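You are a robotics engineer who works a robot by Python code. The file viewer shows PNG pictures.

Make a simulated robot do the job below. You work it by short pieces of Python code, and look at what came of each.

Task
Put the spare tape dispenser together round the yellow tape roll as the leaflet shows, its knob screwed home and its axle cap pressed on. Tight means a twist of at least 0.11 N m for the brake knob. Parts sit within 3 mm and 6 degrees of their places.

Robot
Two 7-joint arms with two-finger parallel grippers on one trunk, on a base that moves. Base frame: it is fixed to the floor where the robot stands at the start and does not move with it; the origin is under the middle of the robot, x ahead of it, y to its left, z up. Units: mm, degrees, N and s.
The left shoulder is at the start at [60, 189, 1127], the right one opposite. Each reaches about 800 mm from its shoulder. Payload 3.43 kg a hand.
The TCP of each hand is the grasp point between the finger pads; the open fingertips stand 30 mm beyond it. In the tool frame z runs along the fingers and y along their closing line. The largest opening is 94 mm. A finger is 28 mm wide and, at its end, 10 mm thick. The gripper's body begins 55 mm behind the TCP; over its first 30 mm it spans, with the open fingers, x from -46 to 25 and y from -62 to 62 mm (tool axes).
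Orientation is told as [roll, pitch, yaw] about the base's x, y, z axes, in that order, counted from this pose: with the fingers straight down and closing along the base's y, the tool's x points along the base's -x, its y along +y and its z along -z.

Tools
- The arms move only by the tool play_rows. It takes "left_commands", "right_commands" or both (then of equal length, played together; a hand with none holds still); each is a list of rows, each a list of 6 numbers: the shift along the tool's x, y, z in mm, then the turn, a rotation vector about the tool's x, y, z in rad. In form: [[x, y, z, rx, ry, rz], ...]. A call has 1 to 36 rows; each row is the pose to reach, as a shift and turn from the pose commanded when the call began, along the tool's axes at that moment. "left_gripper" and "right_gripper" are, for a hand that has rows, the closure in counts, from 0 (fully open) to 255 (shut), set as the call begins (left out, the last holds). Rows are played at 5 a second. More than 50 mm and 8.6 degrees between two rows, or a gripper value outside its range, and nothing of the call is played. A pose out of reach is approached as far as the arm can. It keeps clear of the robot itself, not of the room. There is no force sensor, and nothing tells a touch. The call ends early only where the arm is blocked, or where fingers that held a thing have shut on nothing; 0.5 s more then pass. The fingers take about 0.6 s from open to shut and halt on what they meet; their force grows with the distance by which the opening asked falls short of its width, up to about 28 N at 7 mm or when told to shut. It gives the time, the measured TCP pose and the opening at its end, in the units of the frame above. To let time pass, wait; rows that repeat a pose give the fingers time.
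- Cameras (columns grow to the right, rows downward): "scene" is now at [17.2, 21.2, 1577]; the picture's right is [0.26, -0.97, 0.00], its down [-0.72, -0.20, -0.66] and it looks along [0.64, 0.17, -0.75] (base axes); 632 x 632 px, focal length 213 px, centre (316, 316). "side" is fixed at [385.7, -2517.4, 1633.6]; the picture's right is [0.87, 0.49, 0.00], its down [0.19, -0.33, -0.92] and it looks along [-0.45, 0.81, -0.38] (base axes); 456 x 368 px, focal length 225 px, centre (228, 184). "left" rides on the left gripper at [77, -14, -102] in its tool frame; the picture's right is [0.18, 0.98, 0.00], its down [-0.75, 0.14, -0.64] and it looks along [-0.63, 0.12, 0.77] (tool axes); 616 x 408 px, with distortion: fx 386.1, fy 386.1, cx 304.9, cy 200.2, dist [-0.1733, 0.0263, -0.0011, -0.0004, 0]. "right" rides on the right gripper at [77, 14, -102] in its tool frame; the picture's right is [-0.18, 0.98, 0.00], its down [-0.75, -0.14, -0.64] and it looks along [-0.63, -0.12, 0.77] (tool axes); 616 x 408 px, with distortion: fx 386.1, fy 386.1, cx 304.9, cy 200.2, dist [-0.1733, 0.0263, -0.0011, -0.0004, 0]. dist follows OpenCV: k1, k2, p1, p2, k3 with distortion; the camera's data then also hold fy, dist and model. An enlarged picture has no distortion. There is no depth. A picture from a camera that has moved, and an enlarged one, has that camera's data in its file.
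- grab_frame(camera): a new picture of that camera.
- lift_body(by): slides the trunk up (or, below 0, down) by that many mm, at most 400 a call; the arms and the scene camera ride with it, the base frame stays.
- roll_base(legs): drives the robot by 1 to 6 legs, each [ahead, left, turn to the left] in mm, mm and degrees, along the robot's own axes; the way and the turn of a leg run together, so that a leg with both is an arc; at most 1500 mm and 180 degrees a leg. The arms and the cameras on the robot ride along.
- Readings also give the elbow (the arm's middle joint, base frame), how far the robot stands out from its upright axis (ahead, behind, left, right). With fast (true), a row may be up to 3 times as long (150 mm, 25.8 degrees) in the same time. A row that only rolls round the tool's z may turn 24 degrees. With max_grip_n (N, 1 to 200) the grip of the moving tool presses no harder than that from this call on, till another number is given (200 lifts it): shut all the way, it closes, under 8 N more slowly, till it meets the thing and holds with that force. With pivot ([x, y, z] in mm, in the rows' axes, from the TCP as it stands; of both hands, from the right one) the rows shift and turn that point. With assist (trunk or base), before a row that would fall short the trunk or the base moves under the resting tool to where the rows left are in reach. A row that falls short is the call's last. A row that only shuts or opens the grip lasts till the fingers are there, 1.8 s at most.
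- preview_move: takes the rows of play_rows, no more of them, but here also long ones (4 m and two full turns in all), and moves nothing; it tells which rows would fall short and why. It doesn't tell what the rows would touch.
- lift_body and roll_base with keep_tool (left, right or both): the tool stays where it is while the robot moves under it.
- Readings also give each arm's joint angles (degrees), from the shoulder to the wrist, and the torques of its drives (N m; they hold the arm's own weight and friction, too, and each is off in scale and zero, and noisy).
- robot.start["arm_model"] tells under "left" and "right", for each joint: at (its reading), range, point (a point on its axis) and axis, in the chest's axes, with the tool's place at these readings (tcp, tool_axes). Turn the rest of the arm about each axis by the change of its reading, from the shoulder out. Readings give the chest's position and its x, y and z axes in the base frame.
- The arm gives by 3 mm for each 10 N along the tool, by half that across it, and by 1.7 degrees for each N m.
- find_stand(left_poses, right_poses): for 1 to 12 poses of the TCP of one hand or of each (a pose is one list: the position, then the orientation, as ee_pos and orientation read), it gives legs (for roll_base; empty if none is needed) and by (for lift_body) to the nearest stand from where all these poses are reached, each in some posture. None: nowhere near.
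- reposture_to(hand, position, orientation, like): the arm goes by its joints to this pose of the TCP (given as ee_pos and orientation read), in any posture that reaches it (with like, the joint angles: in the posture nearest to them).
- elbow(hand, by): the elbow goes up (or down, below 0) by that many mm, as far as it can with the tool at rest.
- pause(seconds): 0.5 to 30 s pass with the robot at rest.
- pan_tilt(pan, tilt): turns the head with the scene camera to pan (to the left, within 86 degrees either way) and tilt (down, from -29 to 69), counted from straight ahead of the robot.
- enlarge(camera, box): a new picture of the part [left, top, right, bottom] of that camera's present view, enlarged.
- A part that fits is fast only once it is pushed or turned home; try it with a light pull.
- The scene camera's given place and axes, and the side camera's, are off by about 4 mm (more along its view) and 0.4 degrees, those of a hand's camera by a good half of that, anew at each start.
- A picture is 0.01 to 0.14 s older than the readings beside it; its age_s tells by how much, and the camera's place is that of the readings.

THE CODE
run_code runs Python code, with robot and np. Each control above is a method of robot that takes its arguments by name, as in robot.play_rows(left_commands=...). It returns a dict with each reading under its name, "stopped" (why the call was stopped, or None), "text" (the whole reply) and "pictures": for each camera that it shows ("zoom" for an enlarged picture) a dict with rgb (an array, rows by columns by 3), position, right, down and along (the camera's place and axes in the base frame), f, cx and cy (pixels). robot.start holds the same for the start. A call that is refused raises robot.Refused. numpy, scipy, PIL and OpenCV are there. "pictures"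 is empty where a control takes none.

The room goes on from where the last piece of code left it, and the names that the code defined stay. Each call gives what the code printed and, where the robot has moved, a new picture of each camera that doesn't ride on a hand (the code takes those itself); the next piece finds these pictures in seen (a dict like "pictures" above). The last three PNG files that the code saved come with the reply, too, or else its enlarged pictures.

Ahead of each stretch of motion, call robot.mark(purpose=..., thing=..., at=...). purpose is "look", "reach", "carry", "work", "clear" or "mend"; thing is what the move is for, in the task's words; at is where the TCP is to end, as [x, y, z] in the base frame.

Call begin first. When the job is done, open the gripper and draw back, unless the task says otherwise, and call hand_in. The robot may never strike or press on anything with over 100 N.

Request:
begin()

```text
The code runs in /workdir/runs/start0.
time_s: 0.0
left_ee_pos: [339.7, 234.8, 1102.4]
left_orientation: [0.0, 0.0, 0.0]
left_gripper_width: 94.1
left_joint angles: [9.3, -4.4, 12.3, 118.0, 0.0, 54.0, -9.3]
left_joint torques: [-0.48, -6.55, -6.78, -5.03, 0.02, -0.01, 0.06]
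left_elbow: [102.7, 195.9, 1440.7]
right_ee_pos: [283.3, -36.8, 1094.6]
right_orientation: [0.0, 0.0, 0.0]
right_gripper_width: 93.9
right_joint angles: [-34.1, -4.4, 9.3, 123.5, 0.0, 51.6, 34.1]
right_joint torques: [-0.19, -5.79, -6.81, -4.74, -0.03, 0.1, -0.03]
right_elbow: [89.9, -173.1, 1440.7]
trunk travel left (down, up): [-699.0, 291.0]
robot x, y, heading: [1.0, -2.0, -0.0]
stands out: [386.0, 230.0, 297.0, 279.0]
chest position: [1.1, 1.2, 1126.7]
chest axes: [[1.0, 0.0, -0.0005], [0.0, 1.0, -0.0004], [0.0005, 0.0004, 1.0]]
head pan, tilt: [15.1, 48.6]
at 0 s; pictures: scene, side
```

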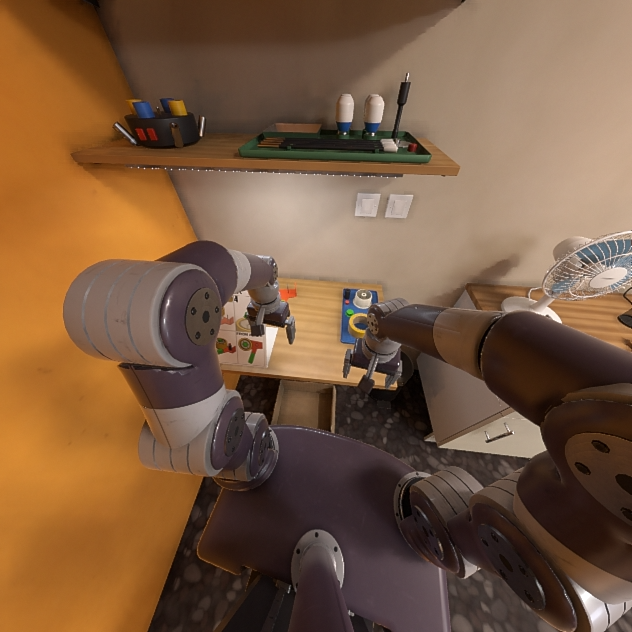

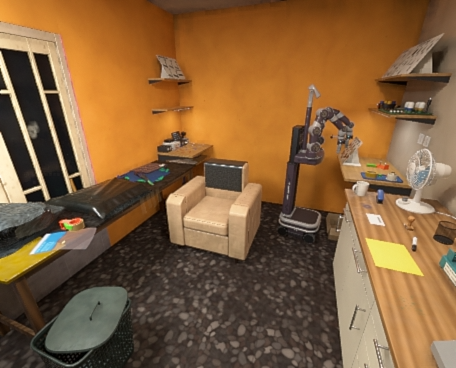

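```python
from PIL import Image
import json
def save(p,name,s=1):
    im=Image.fromarray(p['rgb'])
    if s!=1: im=im.resize((int(im.width*s),int(im.height*s)),Image.LANCZOS)
    im.save(name)
print(robot.start.keys())
print(robot.start['arm_model'])
z=robot.enlarge(camera='scene',box=[200,240,420,410]); print(z['text']); Z0=z['pictures']['zoom']; save(Z0,'z0.png')
L0=robot.grab_frame(camera='left')['pictures']['left']; save(L0,'l0.png',1.5)
R0=robot.grab_frame(camera='right')['pictures']['right']; save(R0,'r0.png',1.5)
print({k:v for k,v in L0.items() if k!='rgb'})
print({k:v for k,v in Z0.items() if k!='rgb'}, Z0['rgb'].shape)
```

```text
dict_keys(['stopped', 'text', 'time_s', 'left_ee_pos', 'left_orientation', 'left_gripper_width', 'left_joint angles', 'left_joint torques', 'left_elbow', 'right_ee_pos', 'right_orientation', 'right_gripper_width', 'right_joint angles', 'right_joint torques', 'right_elbow', 'trunk travel left (down, up)', 'robot x, y, heading', 'stands out', 'chest position', 'chest axes', 'head pan, tilt', 'pictures', 'arm_model'])
{'left': {'at': [9.31, -4.37, 12.33, 118.05, 0.0, 53.98, -9.31], 'range': [[-129.0, 129.0], [-18.0, 155.0], [-26.0, 95.0], [2.0, 147.0], [-164.0, 164.0], [-115.0, 55.0], [-172.0, 172.0]], 'point': [[59.4, 188.4, -99.5], [59.4, 188.4, 0.5], [47.4, 186.4, 158.8], [102.9, 195.4, 311.3], [192.1, 210.0, 288.5], [339.0, 234.1, 180.4], [339.0, 234.2, 110.4]], 'axis': [[-0.0005, -0.0004, 1.0], [-0.1617, 0.9868, 0.0003], [-0.1617, 0.9868, 0.0003], [-0.1617, 0.9868, 0.0003], [-0.7986, -0.131, 0.5875], [-0.1617, 0.9868, 0.0004], [-0.0006, -0.0005, 1.0]], 'slides': [False, False, False, False, False, False, False], 'tcp': [339.1, 234.2, -24.6], 'tool_axes': [[-1.0, 0.0001, -0.0006], [0.0001, 1.0, 0.0005], [0.0006, 0.0005, -1.0]]}, 'right':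 {'at': [-34.11, -4.4, 9.33, 123.49, 0.0, 51.57, 34.11], 'range': [[-129.0, 129.0], [-18.0, 155.0], [-26.0, 95.0], [2.0, 147.0], [-164.0, 164.0], [-115.0, 55.0], [-172.0, 172.0]], 'point': [[59.4, -189.2, -99.6], [59.4, -189.3, 0.4], [49.2, -196.2, 158.6], [89.1, -169.2, 313.9], [163.1, -119.1, 287.3], [282.4, -38.2, 173.1], [282.5, -38.2, 103.1]], 'axis': [[0.0005, 0.0004, -1.0], [-0.5608, 0.828, 0.0], [-0.5608, 0.828, 0.0], [-0.5608, 0.828, 0.0], [0.649, 0.4395, -0.621], [-0.5608, 0.828, 0.0], [0.0006, 0.0004, -1.0]], 'slides': [False, False, False, False, False, False, False], 'tcp': [282.6, -38.2, -31.9], 'tool_axes': [[-1.0, 0.0, -0.0006], [0.0, 1.0, 0.0004], [0.0006, 0.0004, -1.0]]}}
2.87 times; it has an f, cx and cy of its own
{'position': array([ 262.7,  220. , 1203.4]), 'right': array([-1.821e-01,  9.833e-01,  8.000e-04]), 'down': array([0.754 , 0.1392, 0.642 ]), 'along': array([ 0.6312,  0.1175, -0.7667]), 'f': 386.1, 'cx': 304.9, 'cy': 200.2, 'fy': 386.1, 'dist': array([-0.1733,  0.0263, -0.0011, -0.0004,  0.    ]), 'model': 'radial', 'age_s': 0.044}
{'position': array([  17.2,   21.2, 1577. ]), 'right': array([ 2.602e-01, -9.655e-01,  3.000e-04]), 'down': array([-0.7245, -0.1954, -0.6609]), 'along': array([ 0.6382,  0.1718, -0.7504]), 'f': 612.0, 'cx': 333.2, 'cy': 290.1, 'age_s': 0.056} (632, 632, 3)
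at 0 s; pictures: z0.png, l0.png, r0.png
```

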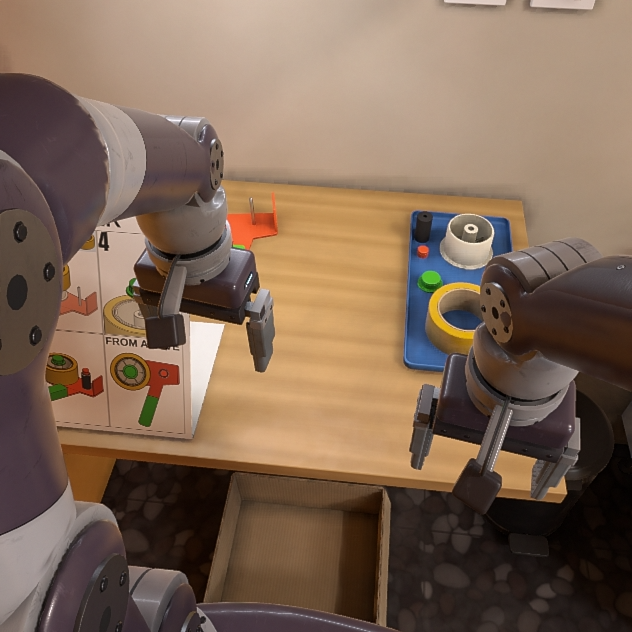

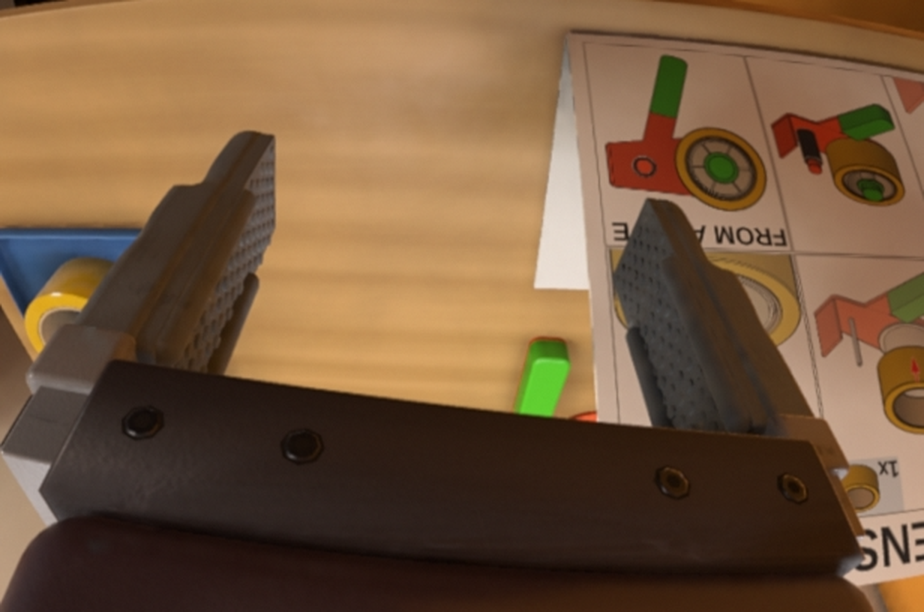

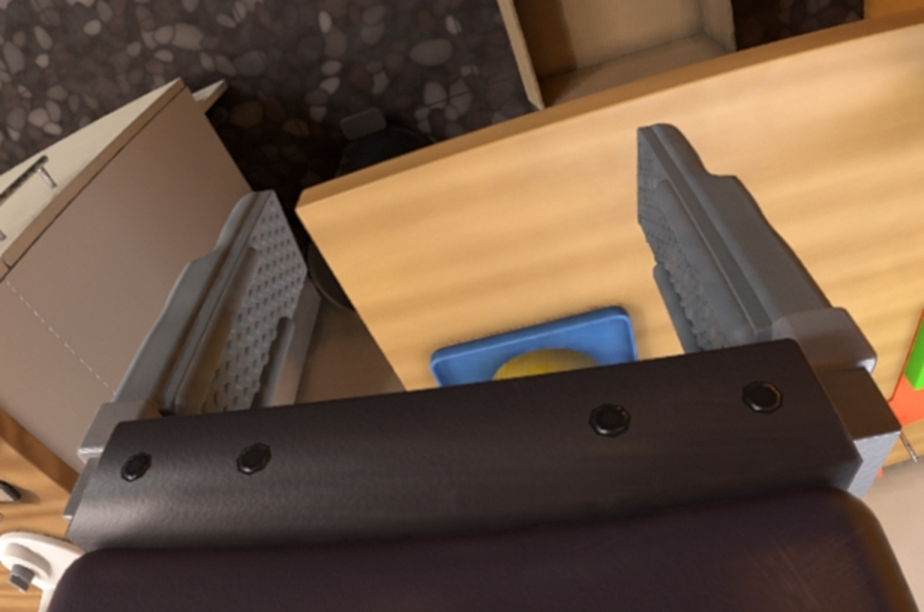

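```python
z=robot.enlarge(camera='scene',box=[200,280,300,380]); Z1=z['pictures']['zoom']; save(Z1,'z1.png',1.5)
z=robot.enlarge(camera='scene',box=[325,275,400,350]); Z2=z['pictures']['zoom']; save(Z2,'z2.png',1.5)
z=robot.enlarge(camera='side',box=[320,110,420,200]); Z3=z['pictures']['zoom']; save(Z3,'z3.png',2)
```

```text
at 0 s; pictures: z1.png, z2.png, z3.png
```

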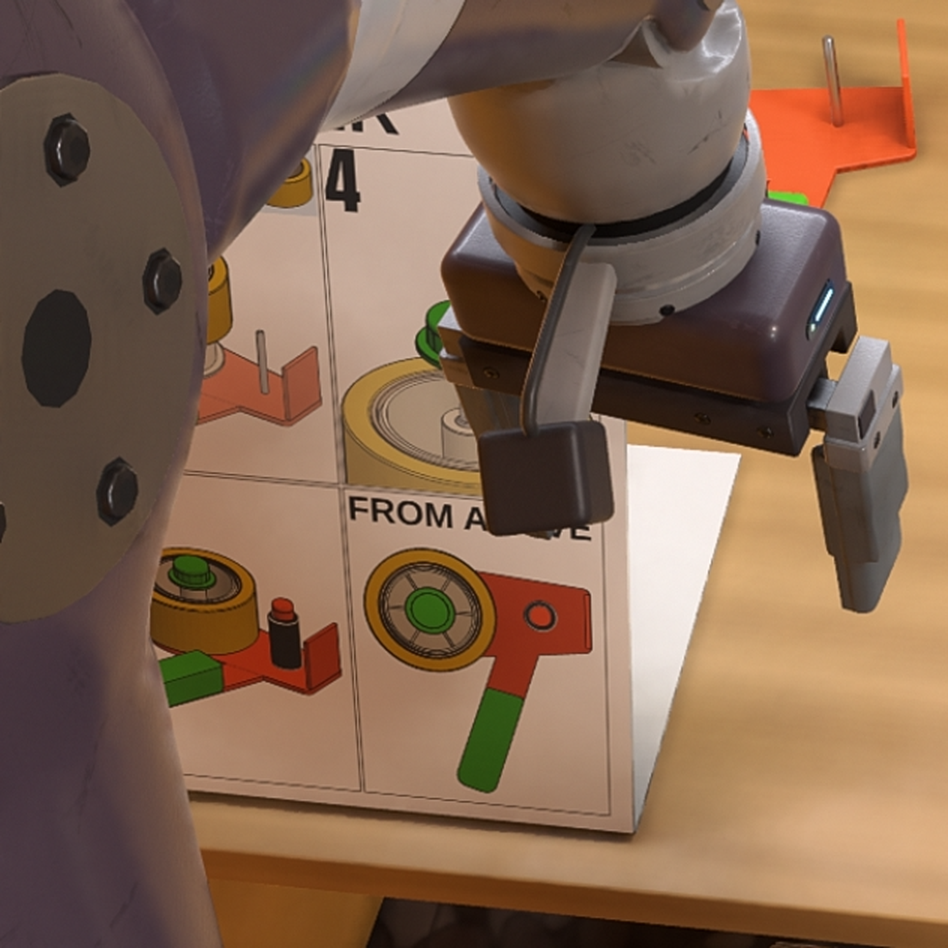

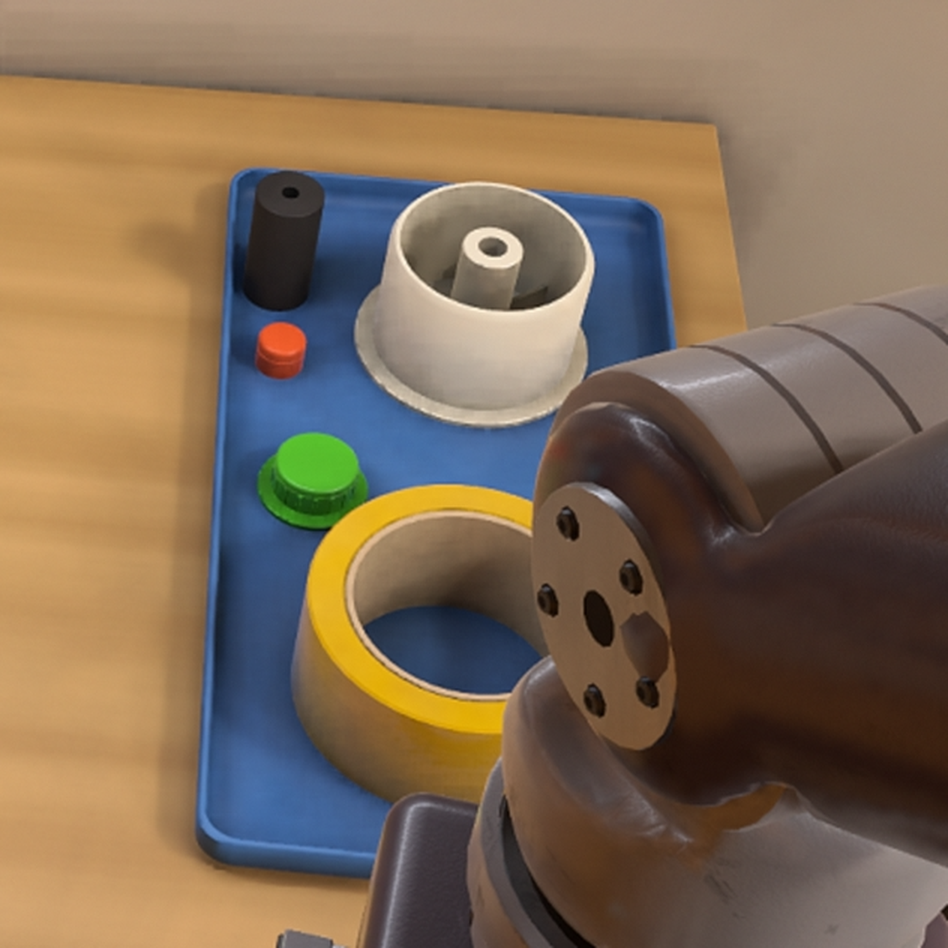

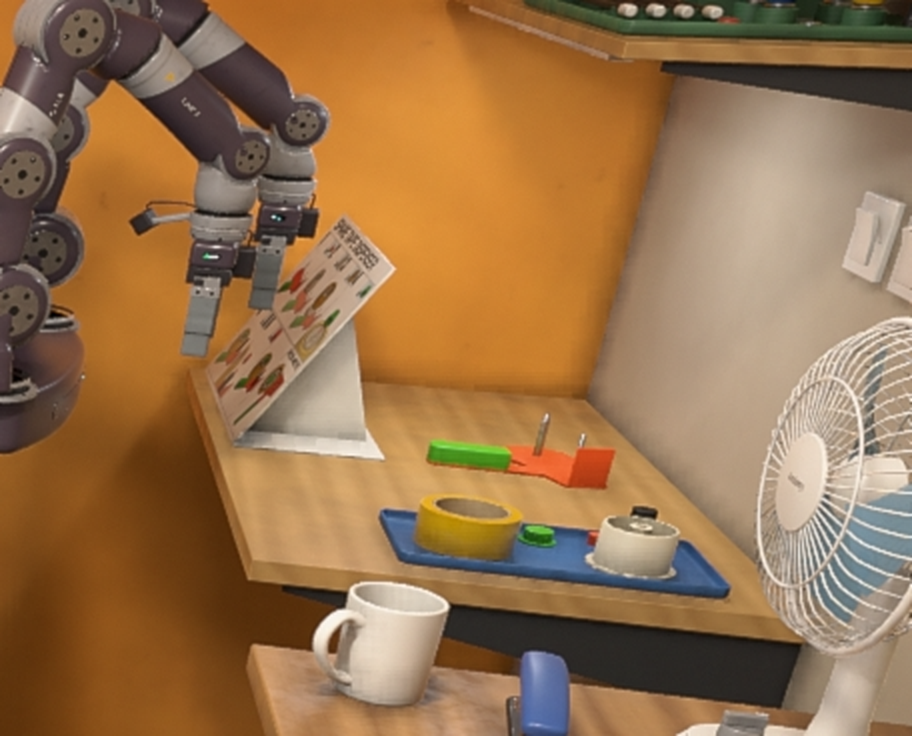

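```python
z=robot.enlarge(camera='left',box=[370,0,616,200]); A=z['pictures']['zoom']; Image.fromarray(A['rgb']).rotate(180).resize((A['rgb'].shape[1]*2,A['rgb'].shape[0]*2),Image.LANCZOS).save('a.png')
z=robot.enlarge(camera='left',box=[370,150,616,408]); B=z['pictures']['zoom']; Image.fromarray(B['rgb']).rotate(180).resize((B['rgb'].shape[1]*2,B['rgb'].shape[0]*2),Image.LANCZOS).save('b.png')
```

```text
at 0 s; pictures: a.png, b.png
```

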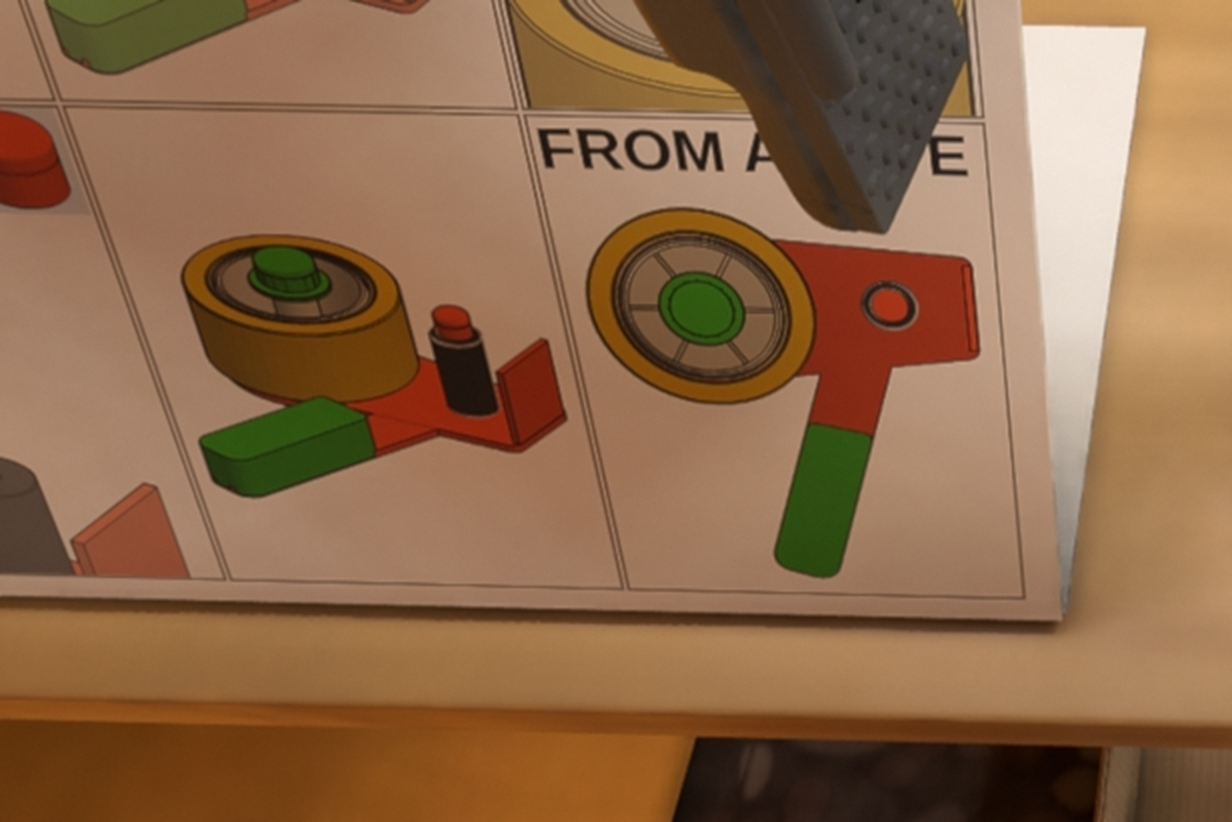

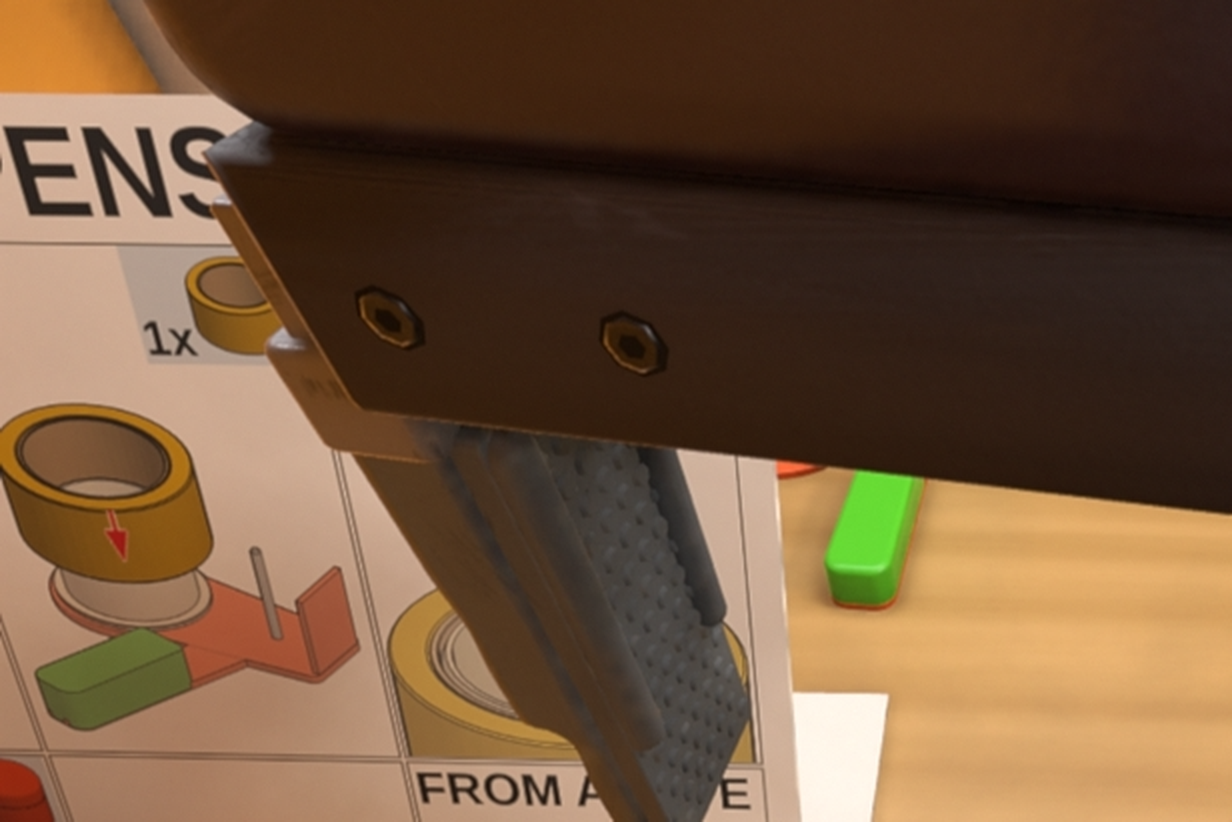

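```python
import cv2
from scipy.spatial.transform import Rotation as Rot
def ray(p,u,v):
    if 'dist' in p:
        K=np.array([[p['f'],0,p['cx']],[0,p.get('fy',p['f']),p['cy']],[0,0,1]])
        x,y=cv2.undistortPointsIter(np.array([[[u,v]]],float),K,np.array(p['dist'],float),None,None,(3,100,1e-9))[0,0]
    else:
        x=(u-p['cx'])/p['f'];y=(v-p['cy'])/p['f']
    d=x*np.array(p['right'])+y*np.array(p['down'])+np.array(p['along'])
    return np.array(p['position'],float),d/np.linalg.norm(d)
def onz(p,u,v,z):
    o,d=ray(p,u,v);return o+d*(z-o[2])/d[2]
def tri(*obs):
    A=np.zeros((3,3));b=np.zeros(3);rs=[ray(*o) for o in obs]
    for o,d in rs:
        M=np.eye(3)-np.outer(d,d);A+=M;b+=M@o
    X=np.linalg.solve(A,b)
    return X.round(1),[round(float(np.linalg.norm(np.cross(X-o,d))),1) for o,d in rs]
def proj(p,X):
    X=np.atleast_2d(np.array(X,float))-np.array(p['position'])
    c=np.stack([X@p['right'],X@p['down'],X@p['along']],1)
    x=c[:,0]/c[:,2];y=c[:,1]/c[:,2]
    if 'dist' in p:
        k1,k2,p1,p2,k3=p['dist'];r2=x*x+y*y;k=1+k1*r2+k2*r2*r2+k3*r2**3
        x,y=x*k+2*p1*x*y+p2*(r2+2*x*x),y*k+p1*(r2+2*y*y)+2*p2*x*y
    return np.stack([p['cx']+p['f']*x,p['cy']+p.get('fy',p['f'])*y],1)
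np.set_printoptions(suppress=True,precision=3,linewidth=150)
# leaflet corner front right
print('leaflet corner',tri((Z1,633/1.5,833/1.5),(Z3,235/2,441/2),(L0,569/1.5,32/1.5)))
print('leaflet base corner',tri((Z1,740/1.5,455/1.5),(Z3,384/2,459/2),(L0,535/1.5,288/1.5)))
print('table corner',tri((Z0,566,493),(Z3,248/2,561/2),(R0,299/1.5,207/1.5)))
print('axle top',tri((Z1,828/1.5,37/1.5),(Z3,583/2,435/2)))
print('hub top',tri((Z2,492/1.5,246/1.5),(Z3,641/2,522/2)))
print('knob top',tri((Z2,317/1.5,462/1.5),(Z3,538/2,530/2)))
S1=robot.enlarge(camera='side',box=[335,130,375,170])['pictures']['zoom']; save(S1,'s1.png',2.5)
S2=robot.enlarge(camera='side',box=[358,148,406,188])['pictures']['zoom']; save(S2,'s2.png',2.5)
print(S1['rgb'].shape,S1['f'],S2['f'])
```

```text
leaflet corner (array([333.5, 297.7, 856.1]), [2.3, 4.3, 3.7])
leaflet base corner (array([520.2, 327.2, 854.2]), [2.4, 7.6, 5.8])
table corner (array([ 386.1, -173.5,  845.8]), [5.4, 8.7, 4.0])
axle top (array([736.6, 356.5, 912.9]), [5.0, 5.0])
hub top (array([768.4,  -4. , 907.8]), [1.7, 1.7])
knob top (array([679.9,  41.3, 868.9]), [4.0, 4.0])
(368, 456, 3) 2071.6 2071.6
at 0 s; pictures: s1.png, s2.png
```

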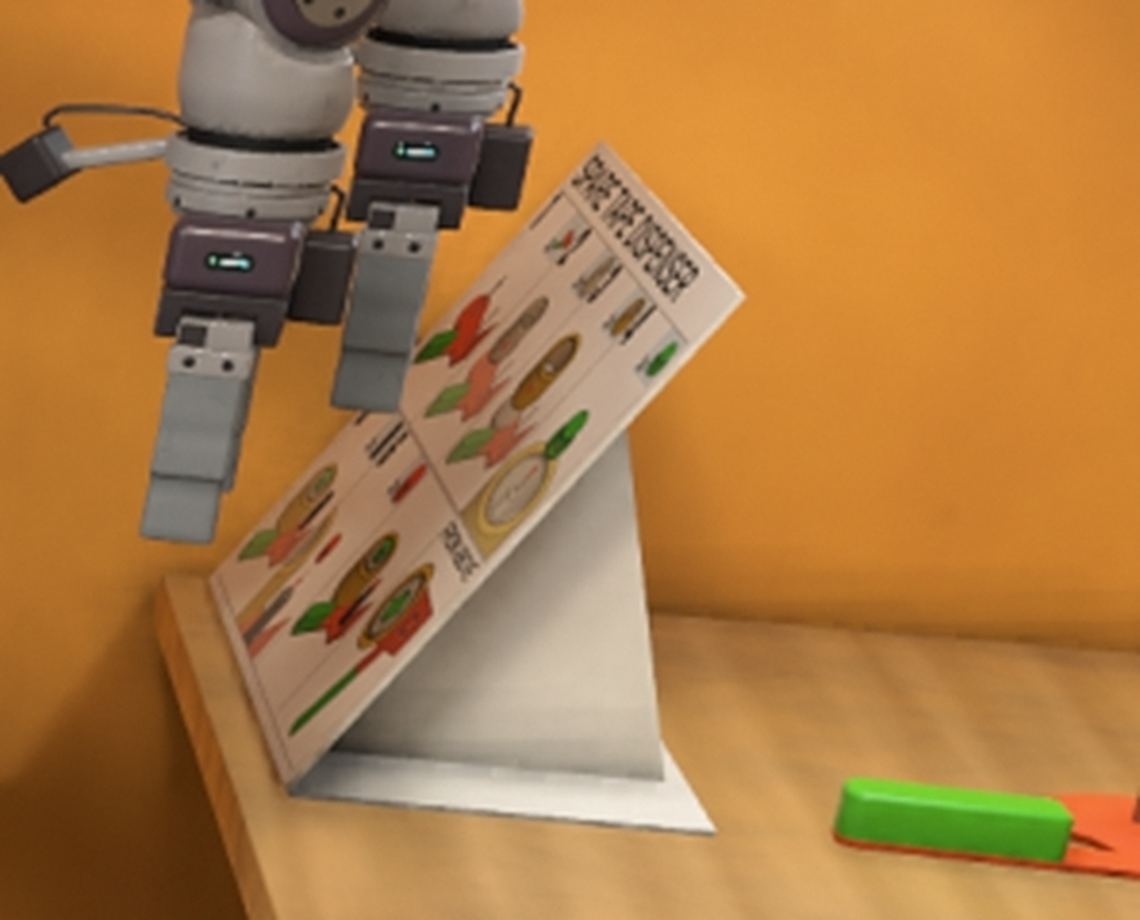

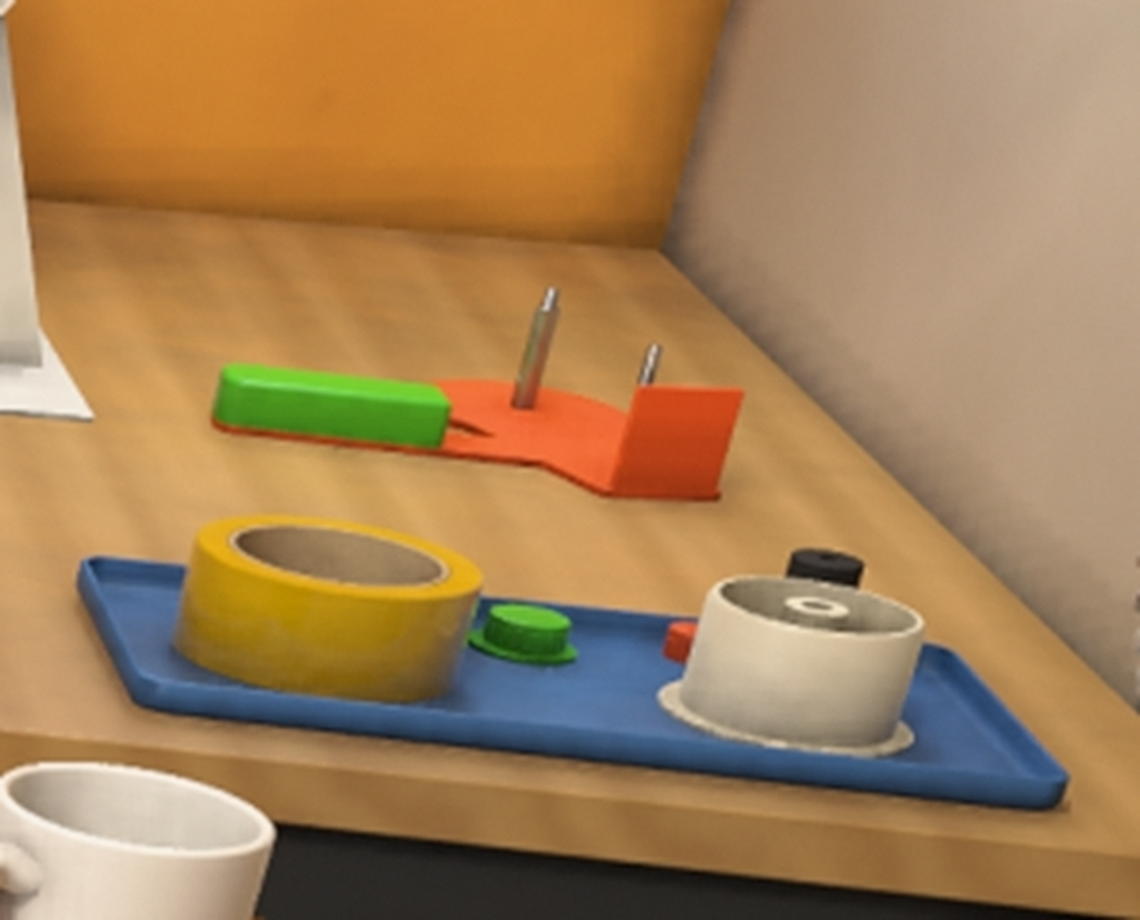

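```python
S1b=robot.enlarge(camera='side',box=[340,136,364,166])['pictures']['zoom']
print(S1b['f'])
src=np.array([[602,143],[746,297],[290,790],[209,580]],float)/2.5
src2=np.array([proj(S1b,(lambda o,d:o+1000*d)(*ray(S1,*s)))[0] for s in src],np.float32)
H=cv2.getPerspectiveTransform(src2,np.array([[0,0],[1100,0],[1100,900],[0,900]],np.float32))
Image.fromarray(cv2.warpPerspective(S1b['rgb'],H,(1100,900),flags=cv2.INTER_CUBIC)).save('leaf.png')
for nm,uv in dict(tfr=(566,493),tfl=(70,447),tbr=(523,200),tbl=(225,180),tray_fl=(405,366),tray_bl=(411,212),tray_br=(510,219)).items():
    print(nm,onz(Z0,*uv,853))
```

```text
2762.2
tfr [ 388.372 -173.17   853.   ]
tfl [285.212 443.759 853.   ]
tbr [932.51  -88.412 853.   ]
tbl [845.498 454.129 853.   ]
tray_fl [520.733  51.03  853.   ]
tray_bl [847.419 101.639 853.   ]
tray_br [874.498 -69.547 853.   ]
at 0 s; pictures: leaf.png
```

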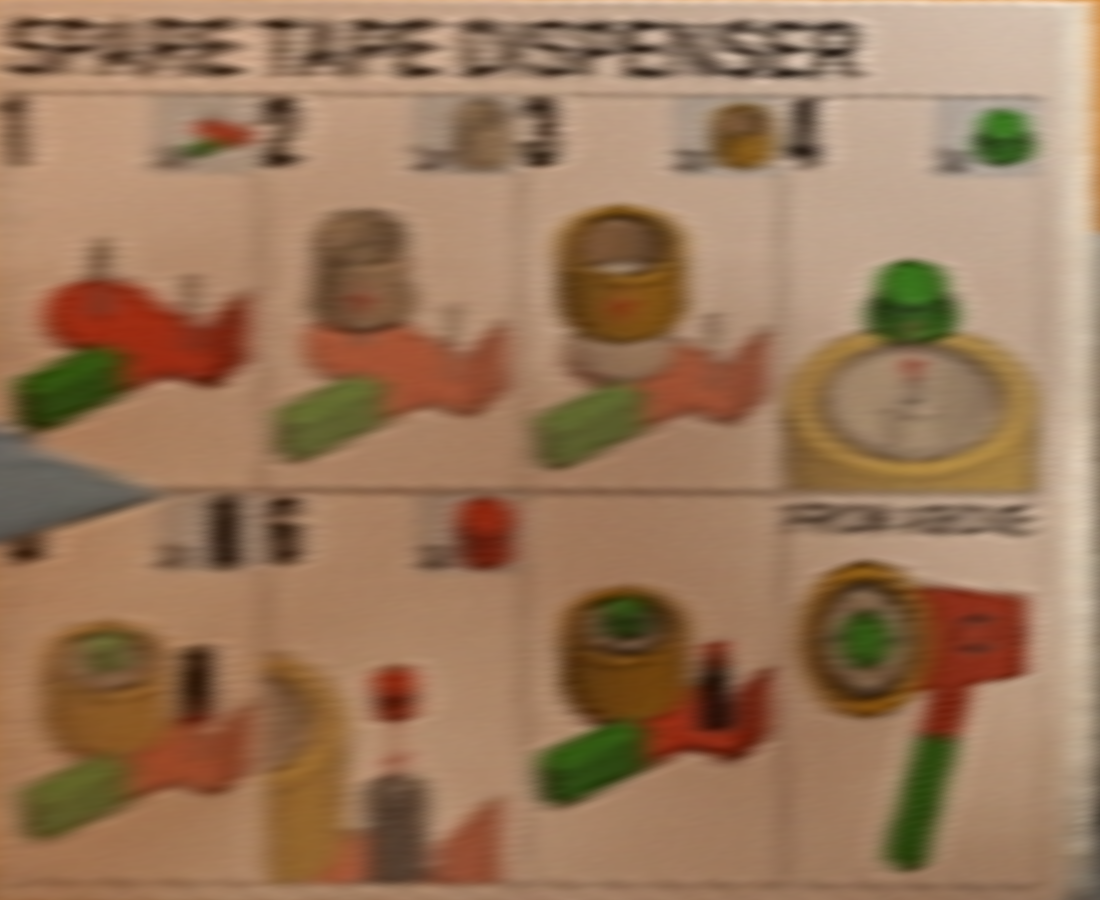

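```python
S3=robot.enlarge(camera='side',box=[270,180,360,255])['pictures']['zoom']; save(S3,'s3.png',2)
S4=robot.enlarge(camera='side',box=[270,60,456,210])['pictures']['zoom']; save(S4,'s4.png',2)
Z4=robot.enlarge(camera='scene',box=[200,340,440,560])['pictures']['zoom']; save(Z4,'z4.png',1.5)
SC0=robot.start['pictures']['scene']; SD0=robot.start['pictures']['side']
```

```text
at 0 s; pictures: s3.png, s4.png, z4.png
```

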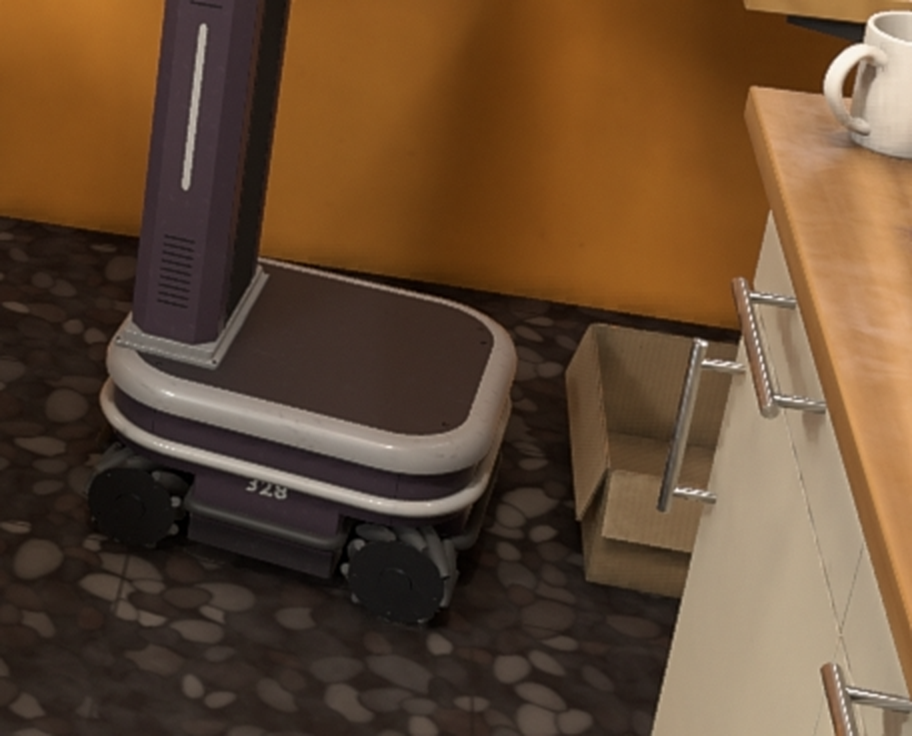

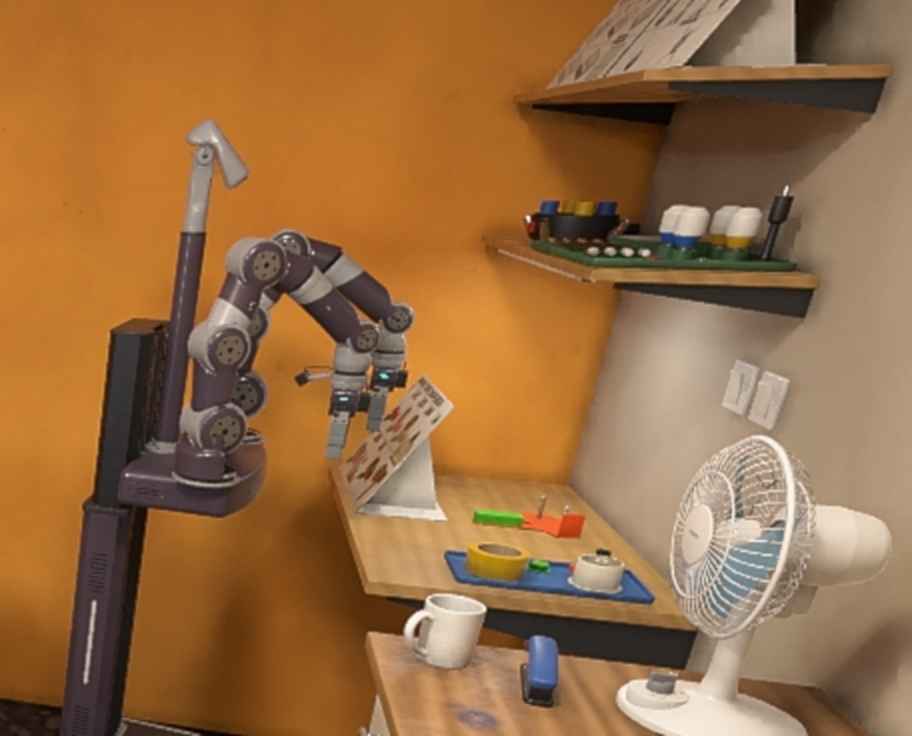

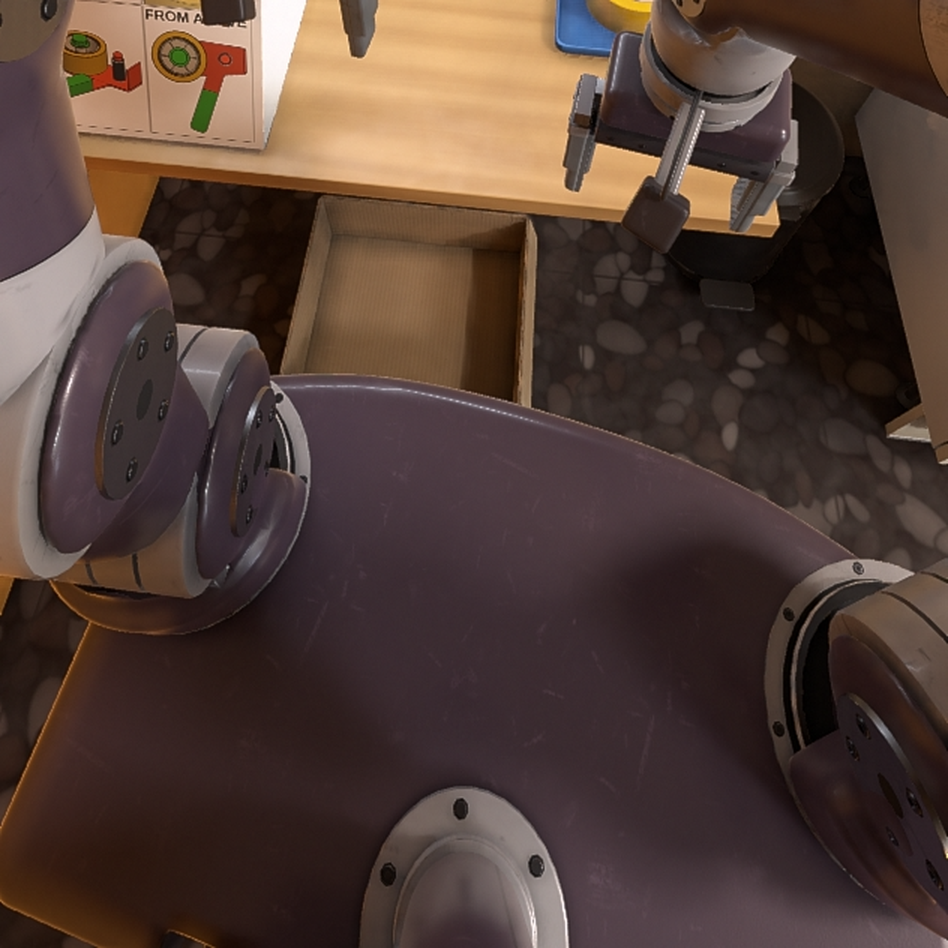

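```python
print('box near right bottom',onz(S3,587/2,580/2,0))
print('box far left top',tri((Z4,320/1.5,195/1.5),(R0,733/1.5,-1)) )
for h in (120,150,180):
    print(h,'near R top',onz(S3,609/2,472/2,h),'near L top',onz(S3,594/2,324/2,h),'far L top',onz(Z4,320/1.5,195/1.5,h),'far R top',onz(Z4,531/1.5,215/1.5,h))
print('box far bottom inside', onz(Z4,332/1.5,235/1.5,3),onz(Z4,520/1.5,252/1.5,3))
print('wheel FR',onz(S3,400/2,622/2,0),'RR',onz(S3,135/2,545/2,0))
for h in (200,230,260): print('base front',onz(S3,516/2,360/2,h),onz(S3,485/2,445/2,h))
print('shelf front right corner',tri((SC0,459,168),(S4,590/2,268/2)))
print('shelf front left corner',tri((SC0,72,154),(S4,484/2,236/2)))
print('table left front',onz(Z3,188/2,370/2,853),'left back',onz(Z3,587/2,400/2,853))
# leaflet top right: on vertical plane of its right edge
def onplane(p,u,v,P,n):
    o,d=ray(p,u,v);n=np.array(n,float);return o+d*((np.array(P)-o)@n)/(d@n)
th=np.radians(9.0);ex=np.array([np.cos(th),np.sin(th),0]);ey=np.array([-np.sin(th),np.cos(th),0])
print('leaf top right',onplane(S1,746/2.5,297/2.5,[333,298,855],ey))
print('leaf bottom left',onz(S1,209/2.5,580/2.5,853),'br',onz(S1,290/2.5,790/2.5,853))
print('main axle foot',onz(S2,523/2.5,407/2.5,857),'handle end',onz(S2,218/2.5,430/2.5,853),'plate',onz(S2,612/2.5,497/2.5,853),onz(S2,719/2.5,499/2.5,853))
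print('plate scene',onz(Z1,914/1.5,158/1.5,853),onz(Z1,907/1.5,87/1.5,857),'axle foot',onz(Z1,837/1.5,124/1.5,857))
print('handle end L',tri((L0,549/1.5,338/1.5),(S2,218/2.5,426/2.5)))
print('chest front',tri((Z4,530/1.5,410/1.5),(S4,262/2,462/2)))
print('chest bottom',onplane(S4,220/2,517/2,[0,-250,0],[0,1,0]),onplane(S4,220/2,487/2,[0,-250,0],[0,1,0]))
print(robot.find_stand(left_poses=[[715,450,930,0,0,0],[715,450,1020,0,0,0]],right_poses=[[768,-4,900,0,0,0],[800,70,900,0,0,0]]))
print(robot.find_stand(left_poses=[[715,450,930,0,0,0],[715,450,1020,0,0,0],[768,-4,900,0,0,0],[800,70,900,0,0,0]],right_poses=[[730,310,900,0,0,0]]))
```

```text
box near right bottom [342.491  11.198   0.   ]
box far left top (array([412.1, 296.4, 515.7]), [38.6, 38.6])
120 near R top [341.291  70.061 120.   ] near L top [280.21  446.704 120.   ] far L top [601.664 440.098 120.   ] far R top [664.855  59.874 120.   ]
150 near R top [342.171  18.777 150.   ] near L top [282.301 387.955 150.   ] far L top [589.63  431.473 150.   ] far R top [651.52   59.077 150.   ]
180 near R top [343.051 -32.507 180.   ] near L top [284.392 329.206 180.   ] far L top [577.596 422.848 180.   ] far R top [638.185  58.281 180.   ]
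box far bottom inside [578.899 422.12    3.   ] [640.405  68.15    3.   ]
wheel FR [ 160.277 -183.959    0.   ] RR [-157.677 -186.396    0.   ]
base front [211.652 145.388 200.   ] [209.707 -77.079 200.   ]
base front [215.294  89.665 230.   ] [ 213.389 -128.146  230.   ]
base front [218.936  33.943 260.   ] [ 217.072 -179.213  260.   ]
shelf front right corner (array([ 614. , -133. , 1446.8]), [1.7, 1.7])
shelf front left corner (array([ 471. ,  748.5, 1447.1]), [3.5, 3.5])
table left front [234.551 686.013 853.   ] left back [779.153 793.503 853.   ]
leaf top right [ 476.584  320.741 1109.608]
leaf bottom left [258.247 700.471 853.   ] br [328.921 285.971 853.   ]
main axle foot [696.575 419.586 857.   ] handle end [567.358 320.144 853.   ] plate [726.688 294.448 853.   ] [769.949 315.332 853.   ]
plate scene [730.252 313.    853.   ] [777.516 332.517 857.   ] axle foot [740.327 358.636 857.   ]
handle end L (array([573.3, 355.9, 849.4]), [5.8, 5.8])
chest front (array([ 140.7,   10.7, 1013.3]), [7.5, 7.5])
chest bottom [  98.58  -250.     954.275] [  89.955 -250.    1015.435]
{'stopped': None, 'text': 'legs: None\nby: None', 'legs': None, 'by': None, 'pictures': {}}
{'stopped': None, 'text': 'legs: None\nby: None', 'legs': None, 'by': None, 'pictures': {}}
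at 0 s; pictures: scene, side
```

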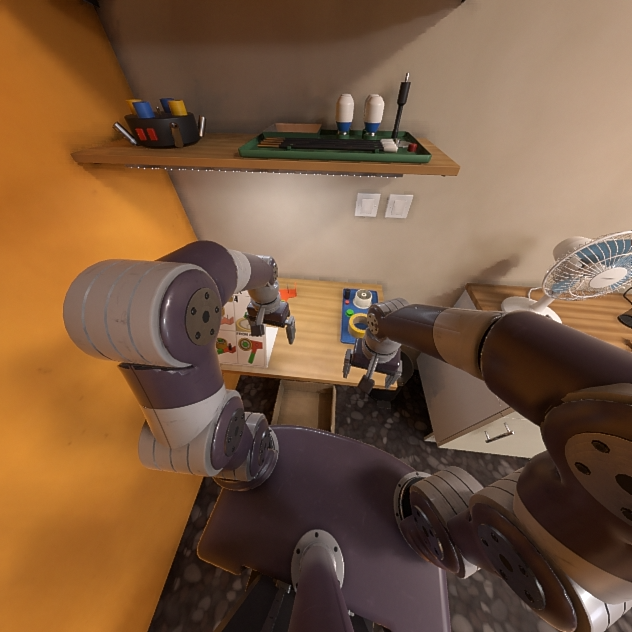

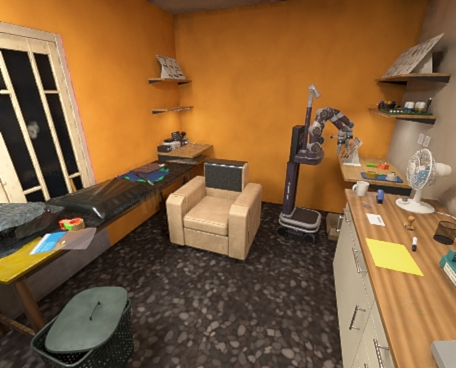

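```python
def T(u,v,z): return u*ex+v*ey+np.array([0,0,z])
def UV(X): X=np.array(X,float); return np.array([X@ex,X@ey,X[2]])
def fs(l=None,r=None):
    kw={}
    if l: kw['left_poses']=[[float(a) for a in p] for p in l]
    if r: kw['right_poses']=[[float(a) for a in p] for p in r]
    o=robot.find_stand(**kw); return o['legs'],o['by']
print('knob R',fs(r=[[680,41,890,0,0,9]]))
print('knob R+axle mid',fs(r=[[680,41,890,0,0,9],[*T(580,130,940),0,0,30]]))
print('+handle L',fs(r=[[680,41,890,0,0,9],[*T(580,130,940),0,0,30]],l=[[*T(450,90,885),0,-30,0]]))
print('+plate L',fs(r=[[680,41,890,0,0,9],[*T(580,130,940),0,0,30]],l=[[*T(450,90,885),0,-30,0],[753,322,895,0,-45,22]]))
print('+plate R',fs(r=[[680,41,890,0,0,9],[*T(580,130,940),0,0,30],[753,322,895,0,-50,22]],l=[[*T(450,90,885),0,-30,0]]))
print('axle L',fs(l=[[705,452,940,0,0,9]]))
print('axle+knob L',fs(l=[[705,452,940,0,0,9],[680,41,890,0,0,9]]))
print('hub R',fs(r=[[768,-4,900,0,0,9]]))
for nm,uv,z in [('roller top',(290,192),906),('cap top',(281,339),870),('knob top',(317,462),874),('hub top',(492,246),908),('roll top',(457,605),904)]:
    X=onz(Z2,uv[0]/1.5,uv[1]/1.5,z);print(nm,X,UV(X))
for uv in [(581,520),(567,372)]:
    for h in (70,90,110): print(uv,h,UV(onz(S3,uv[0]/2,uv[1]/2,h)))
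```

```text
knob R ([[75.0, -150.0, 0.0], [0.0, 0.0, 60.0]], 0.0)
knob R+axle mid ([[0.0, 0.0, 60.0]], 0.0)
+handle L ([[75.0, -75.0, 0.0], [0.0, 0.0, 90.0]], -100.0)
+plate L (None, None)
+plate R ([[75.0, -75.0, 0.0], [0.0, 0.0, 90.0]], -100.0)
axle L (None, None)
axle+knob L ([[0.0, 300.0, 0.0], [0.0, 0.0, -90.0]], 100.0)
hub R ([[225.0, -225.0, 0.0], [0.0, 0.0, 60.0]], 0.0)
roller top [783.005  71.982 906.   ] [784.626 -51.393 906.   ]
cap top [742.421  64.527 870.   ] [743.374 -52.408 870.   ]
knob top [680.5    41.678 874.   ] [678.642 -65.289 874.   ]
hub top [770.827  -3.873 908.   ] [ 760.731 -124.41   908.   ]
roll top [601.567 -12.919 904.   ] [ 592.14  -106.865  904.   ]
(581, 520) 70 [322.983 -23.188  70.   ]
(581, 520) 90 [318.687 -55.467  90.   ]
(581, 520) 110 [314.391 -87.746 110.   ]
(567, 372) 70 [318.469 341.62   70.   ]
(567, 372) 90 [314.231 304.675  90.   ]
(567, 372) 110 [309.994 267.73  110.   ]
at 0 s; pictures: scene, side
```

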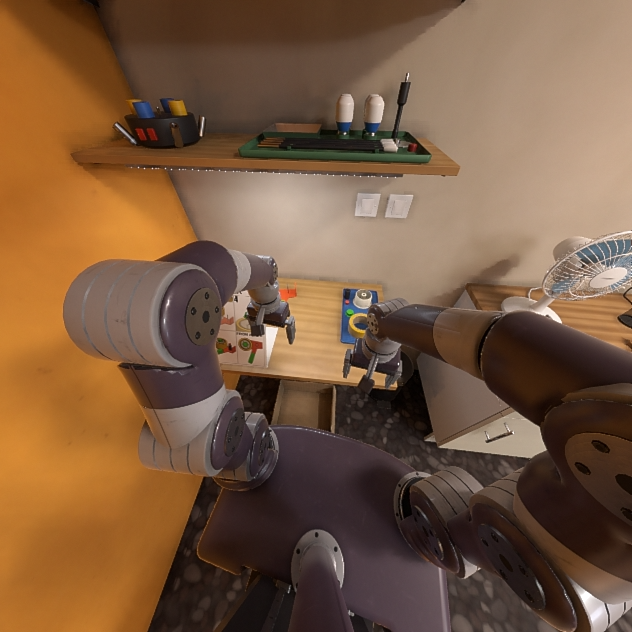

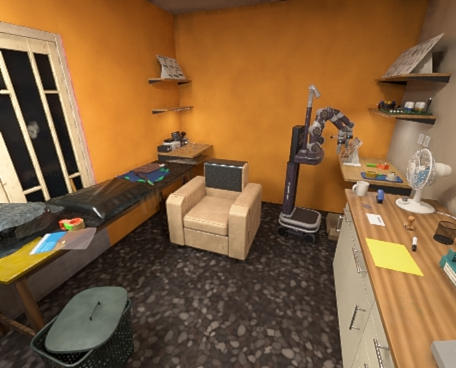

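```python
def show(r):
    print('stopped:',r['stopped'],'t',r.get('time_s'))
    for k in r:
        if k.startswith(('left_','right_')) or k in('robot x, y, heading','chest position'): print(' ',k,r[k])
robot.mark(purpose='reach',thing='tape dispenser frame',at=[193,211,1095])
r=robot.roll_base(legs=[[0,0,55]]); print(r['text'])
r=robot.pan_tilt(pan=-38,tilt=50); st=r
Z5=robot.enlarge(camera='scene',box=[220,230,420,410])['pictures']['zoom']; save(Z5,'z5.png',1.5)
```

```text
time_s: 2.7
left_ee_pos: [-4.0, 413.8, 1101.1]
left_orientation: [-0.1, 0.0, 55.8]
left_gripper_width: 94.1
left_joint angles: [9.4, -4.4, 12.3, 118.1, 0.1, 54.1, -9.5]
left_joint torques: [-0.95, -6.3, -6.67, -5.04, 0.0, 0.01, 0.13]
left_elbow: [-104.2, 193.0, 1435.8]
right_ee_pos: [189.7, 214.0, 1094.6]
right_orientation: [0.0, 0.1, 55.9]
right_gripper_width: 93.9
right_joint angles: [-34.2, -4.3, 9.3, 123.4, 0.0, 51.6, 34.2]
right_joint torques: [-0.03, -6.17, -6.78, -4.68, 0.0, 0.07, -0.05]
right_elbow: [185.7, -18.6, 1440.8]
trunk travel left (down, up): [-699.0, 291.0]
robot x, y, heading: [0.2, -1.7, 56.0]
stands out: [386.0, 247.0, 298.0, 279.0]
chest position: [0.1, 0.6, 1127.3]
chest axes: [[0.5611, 0.8277, -0.0005], [-0.8277, 0.5611, -0.0006], [-0.0003, 0.0007, 1.0]]
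head pan, tilt: [15.1, 48.6]
at 4 s; pictures: scene, side, z5.png
```

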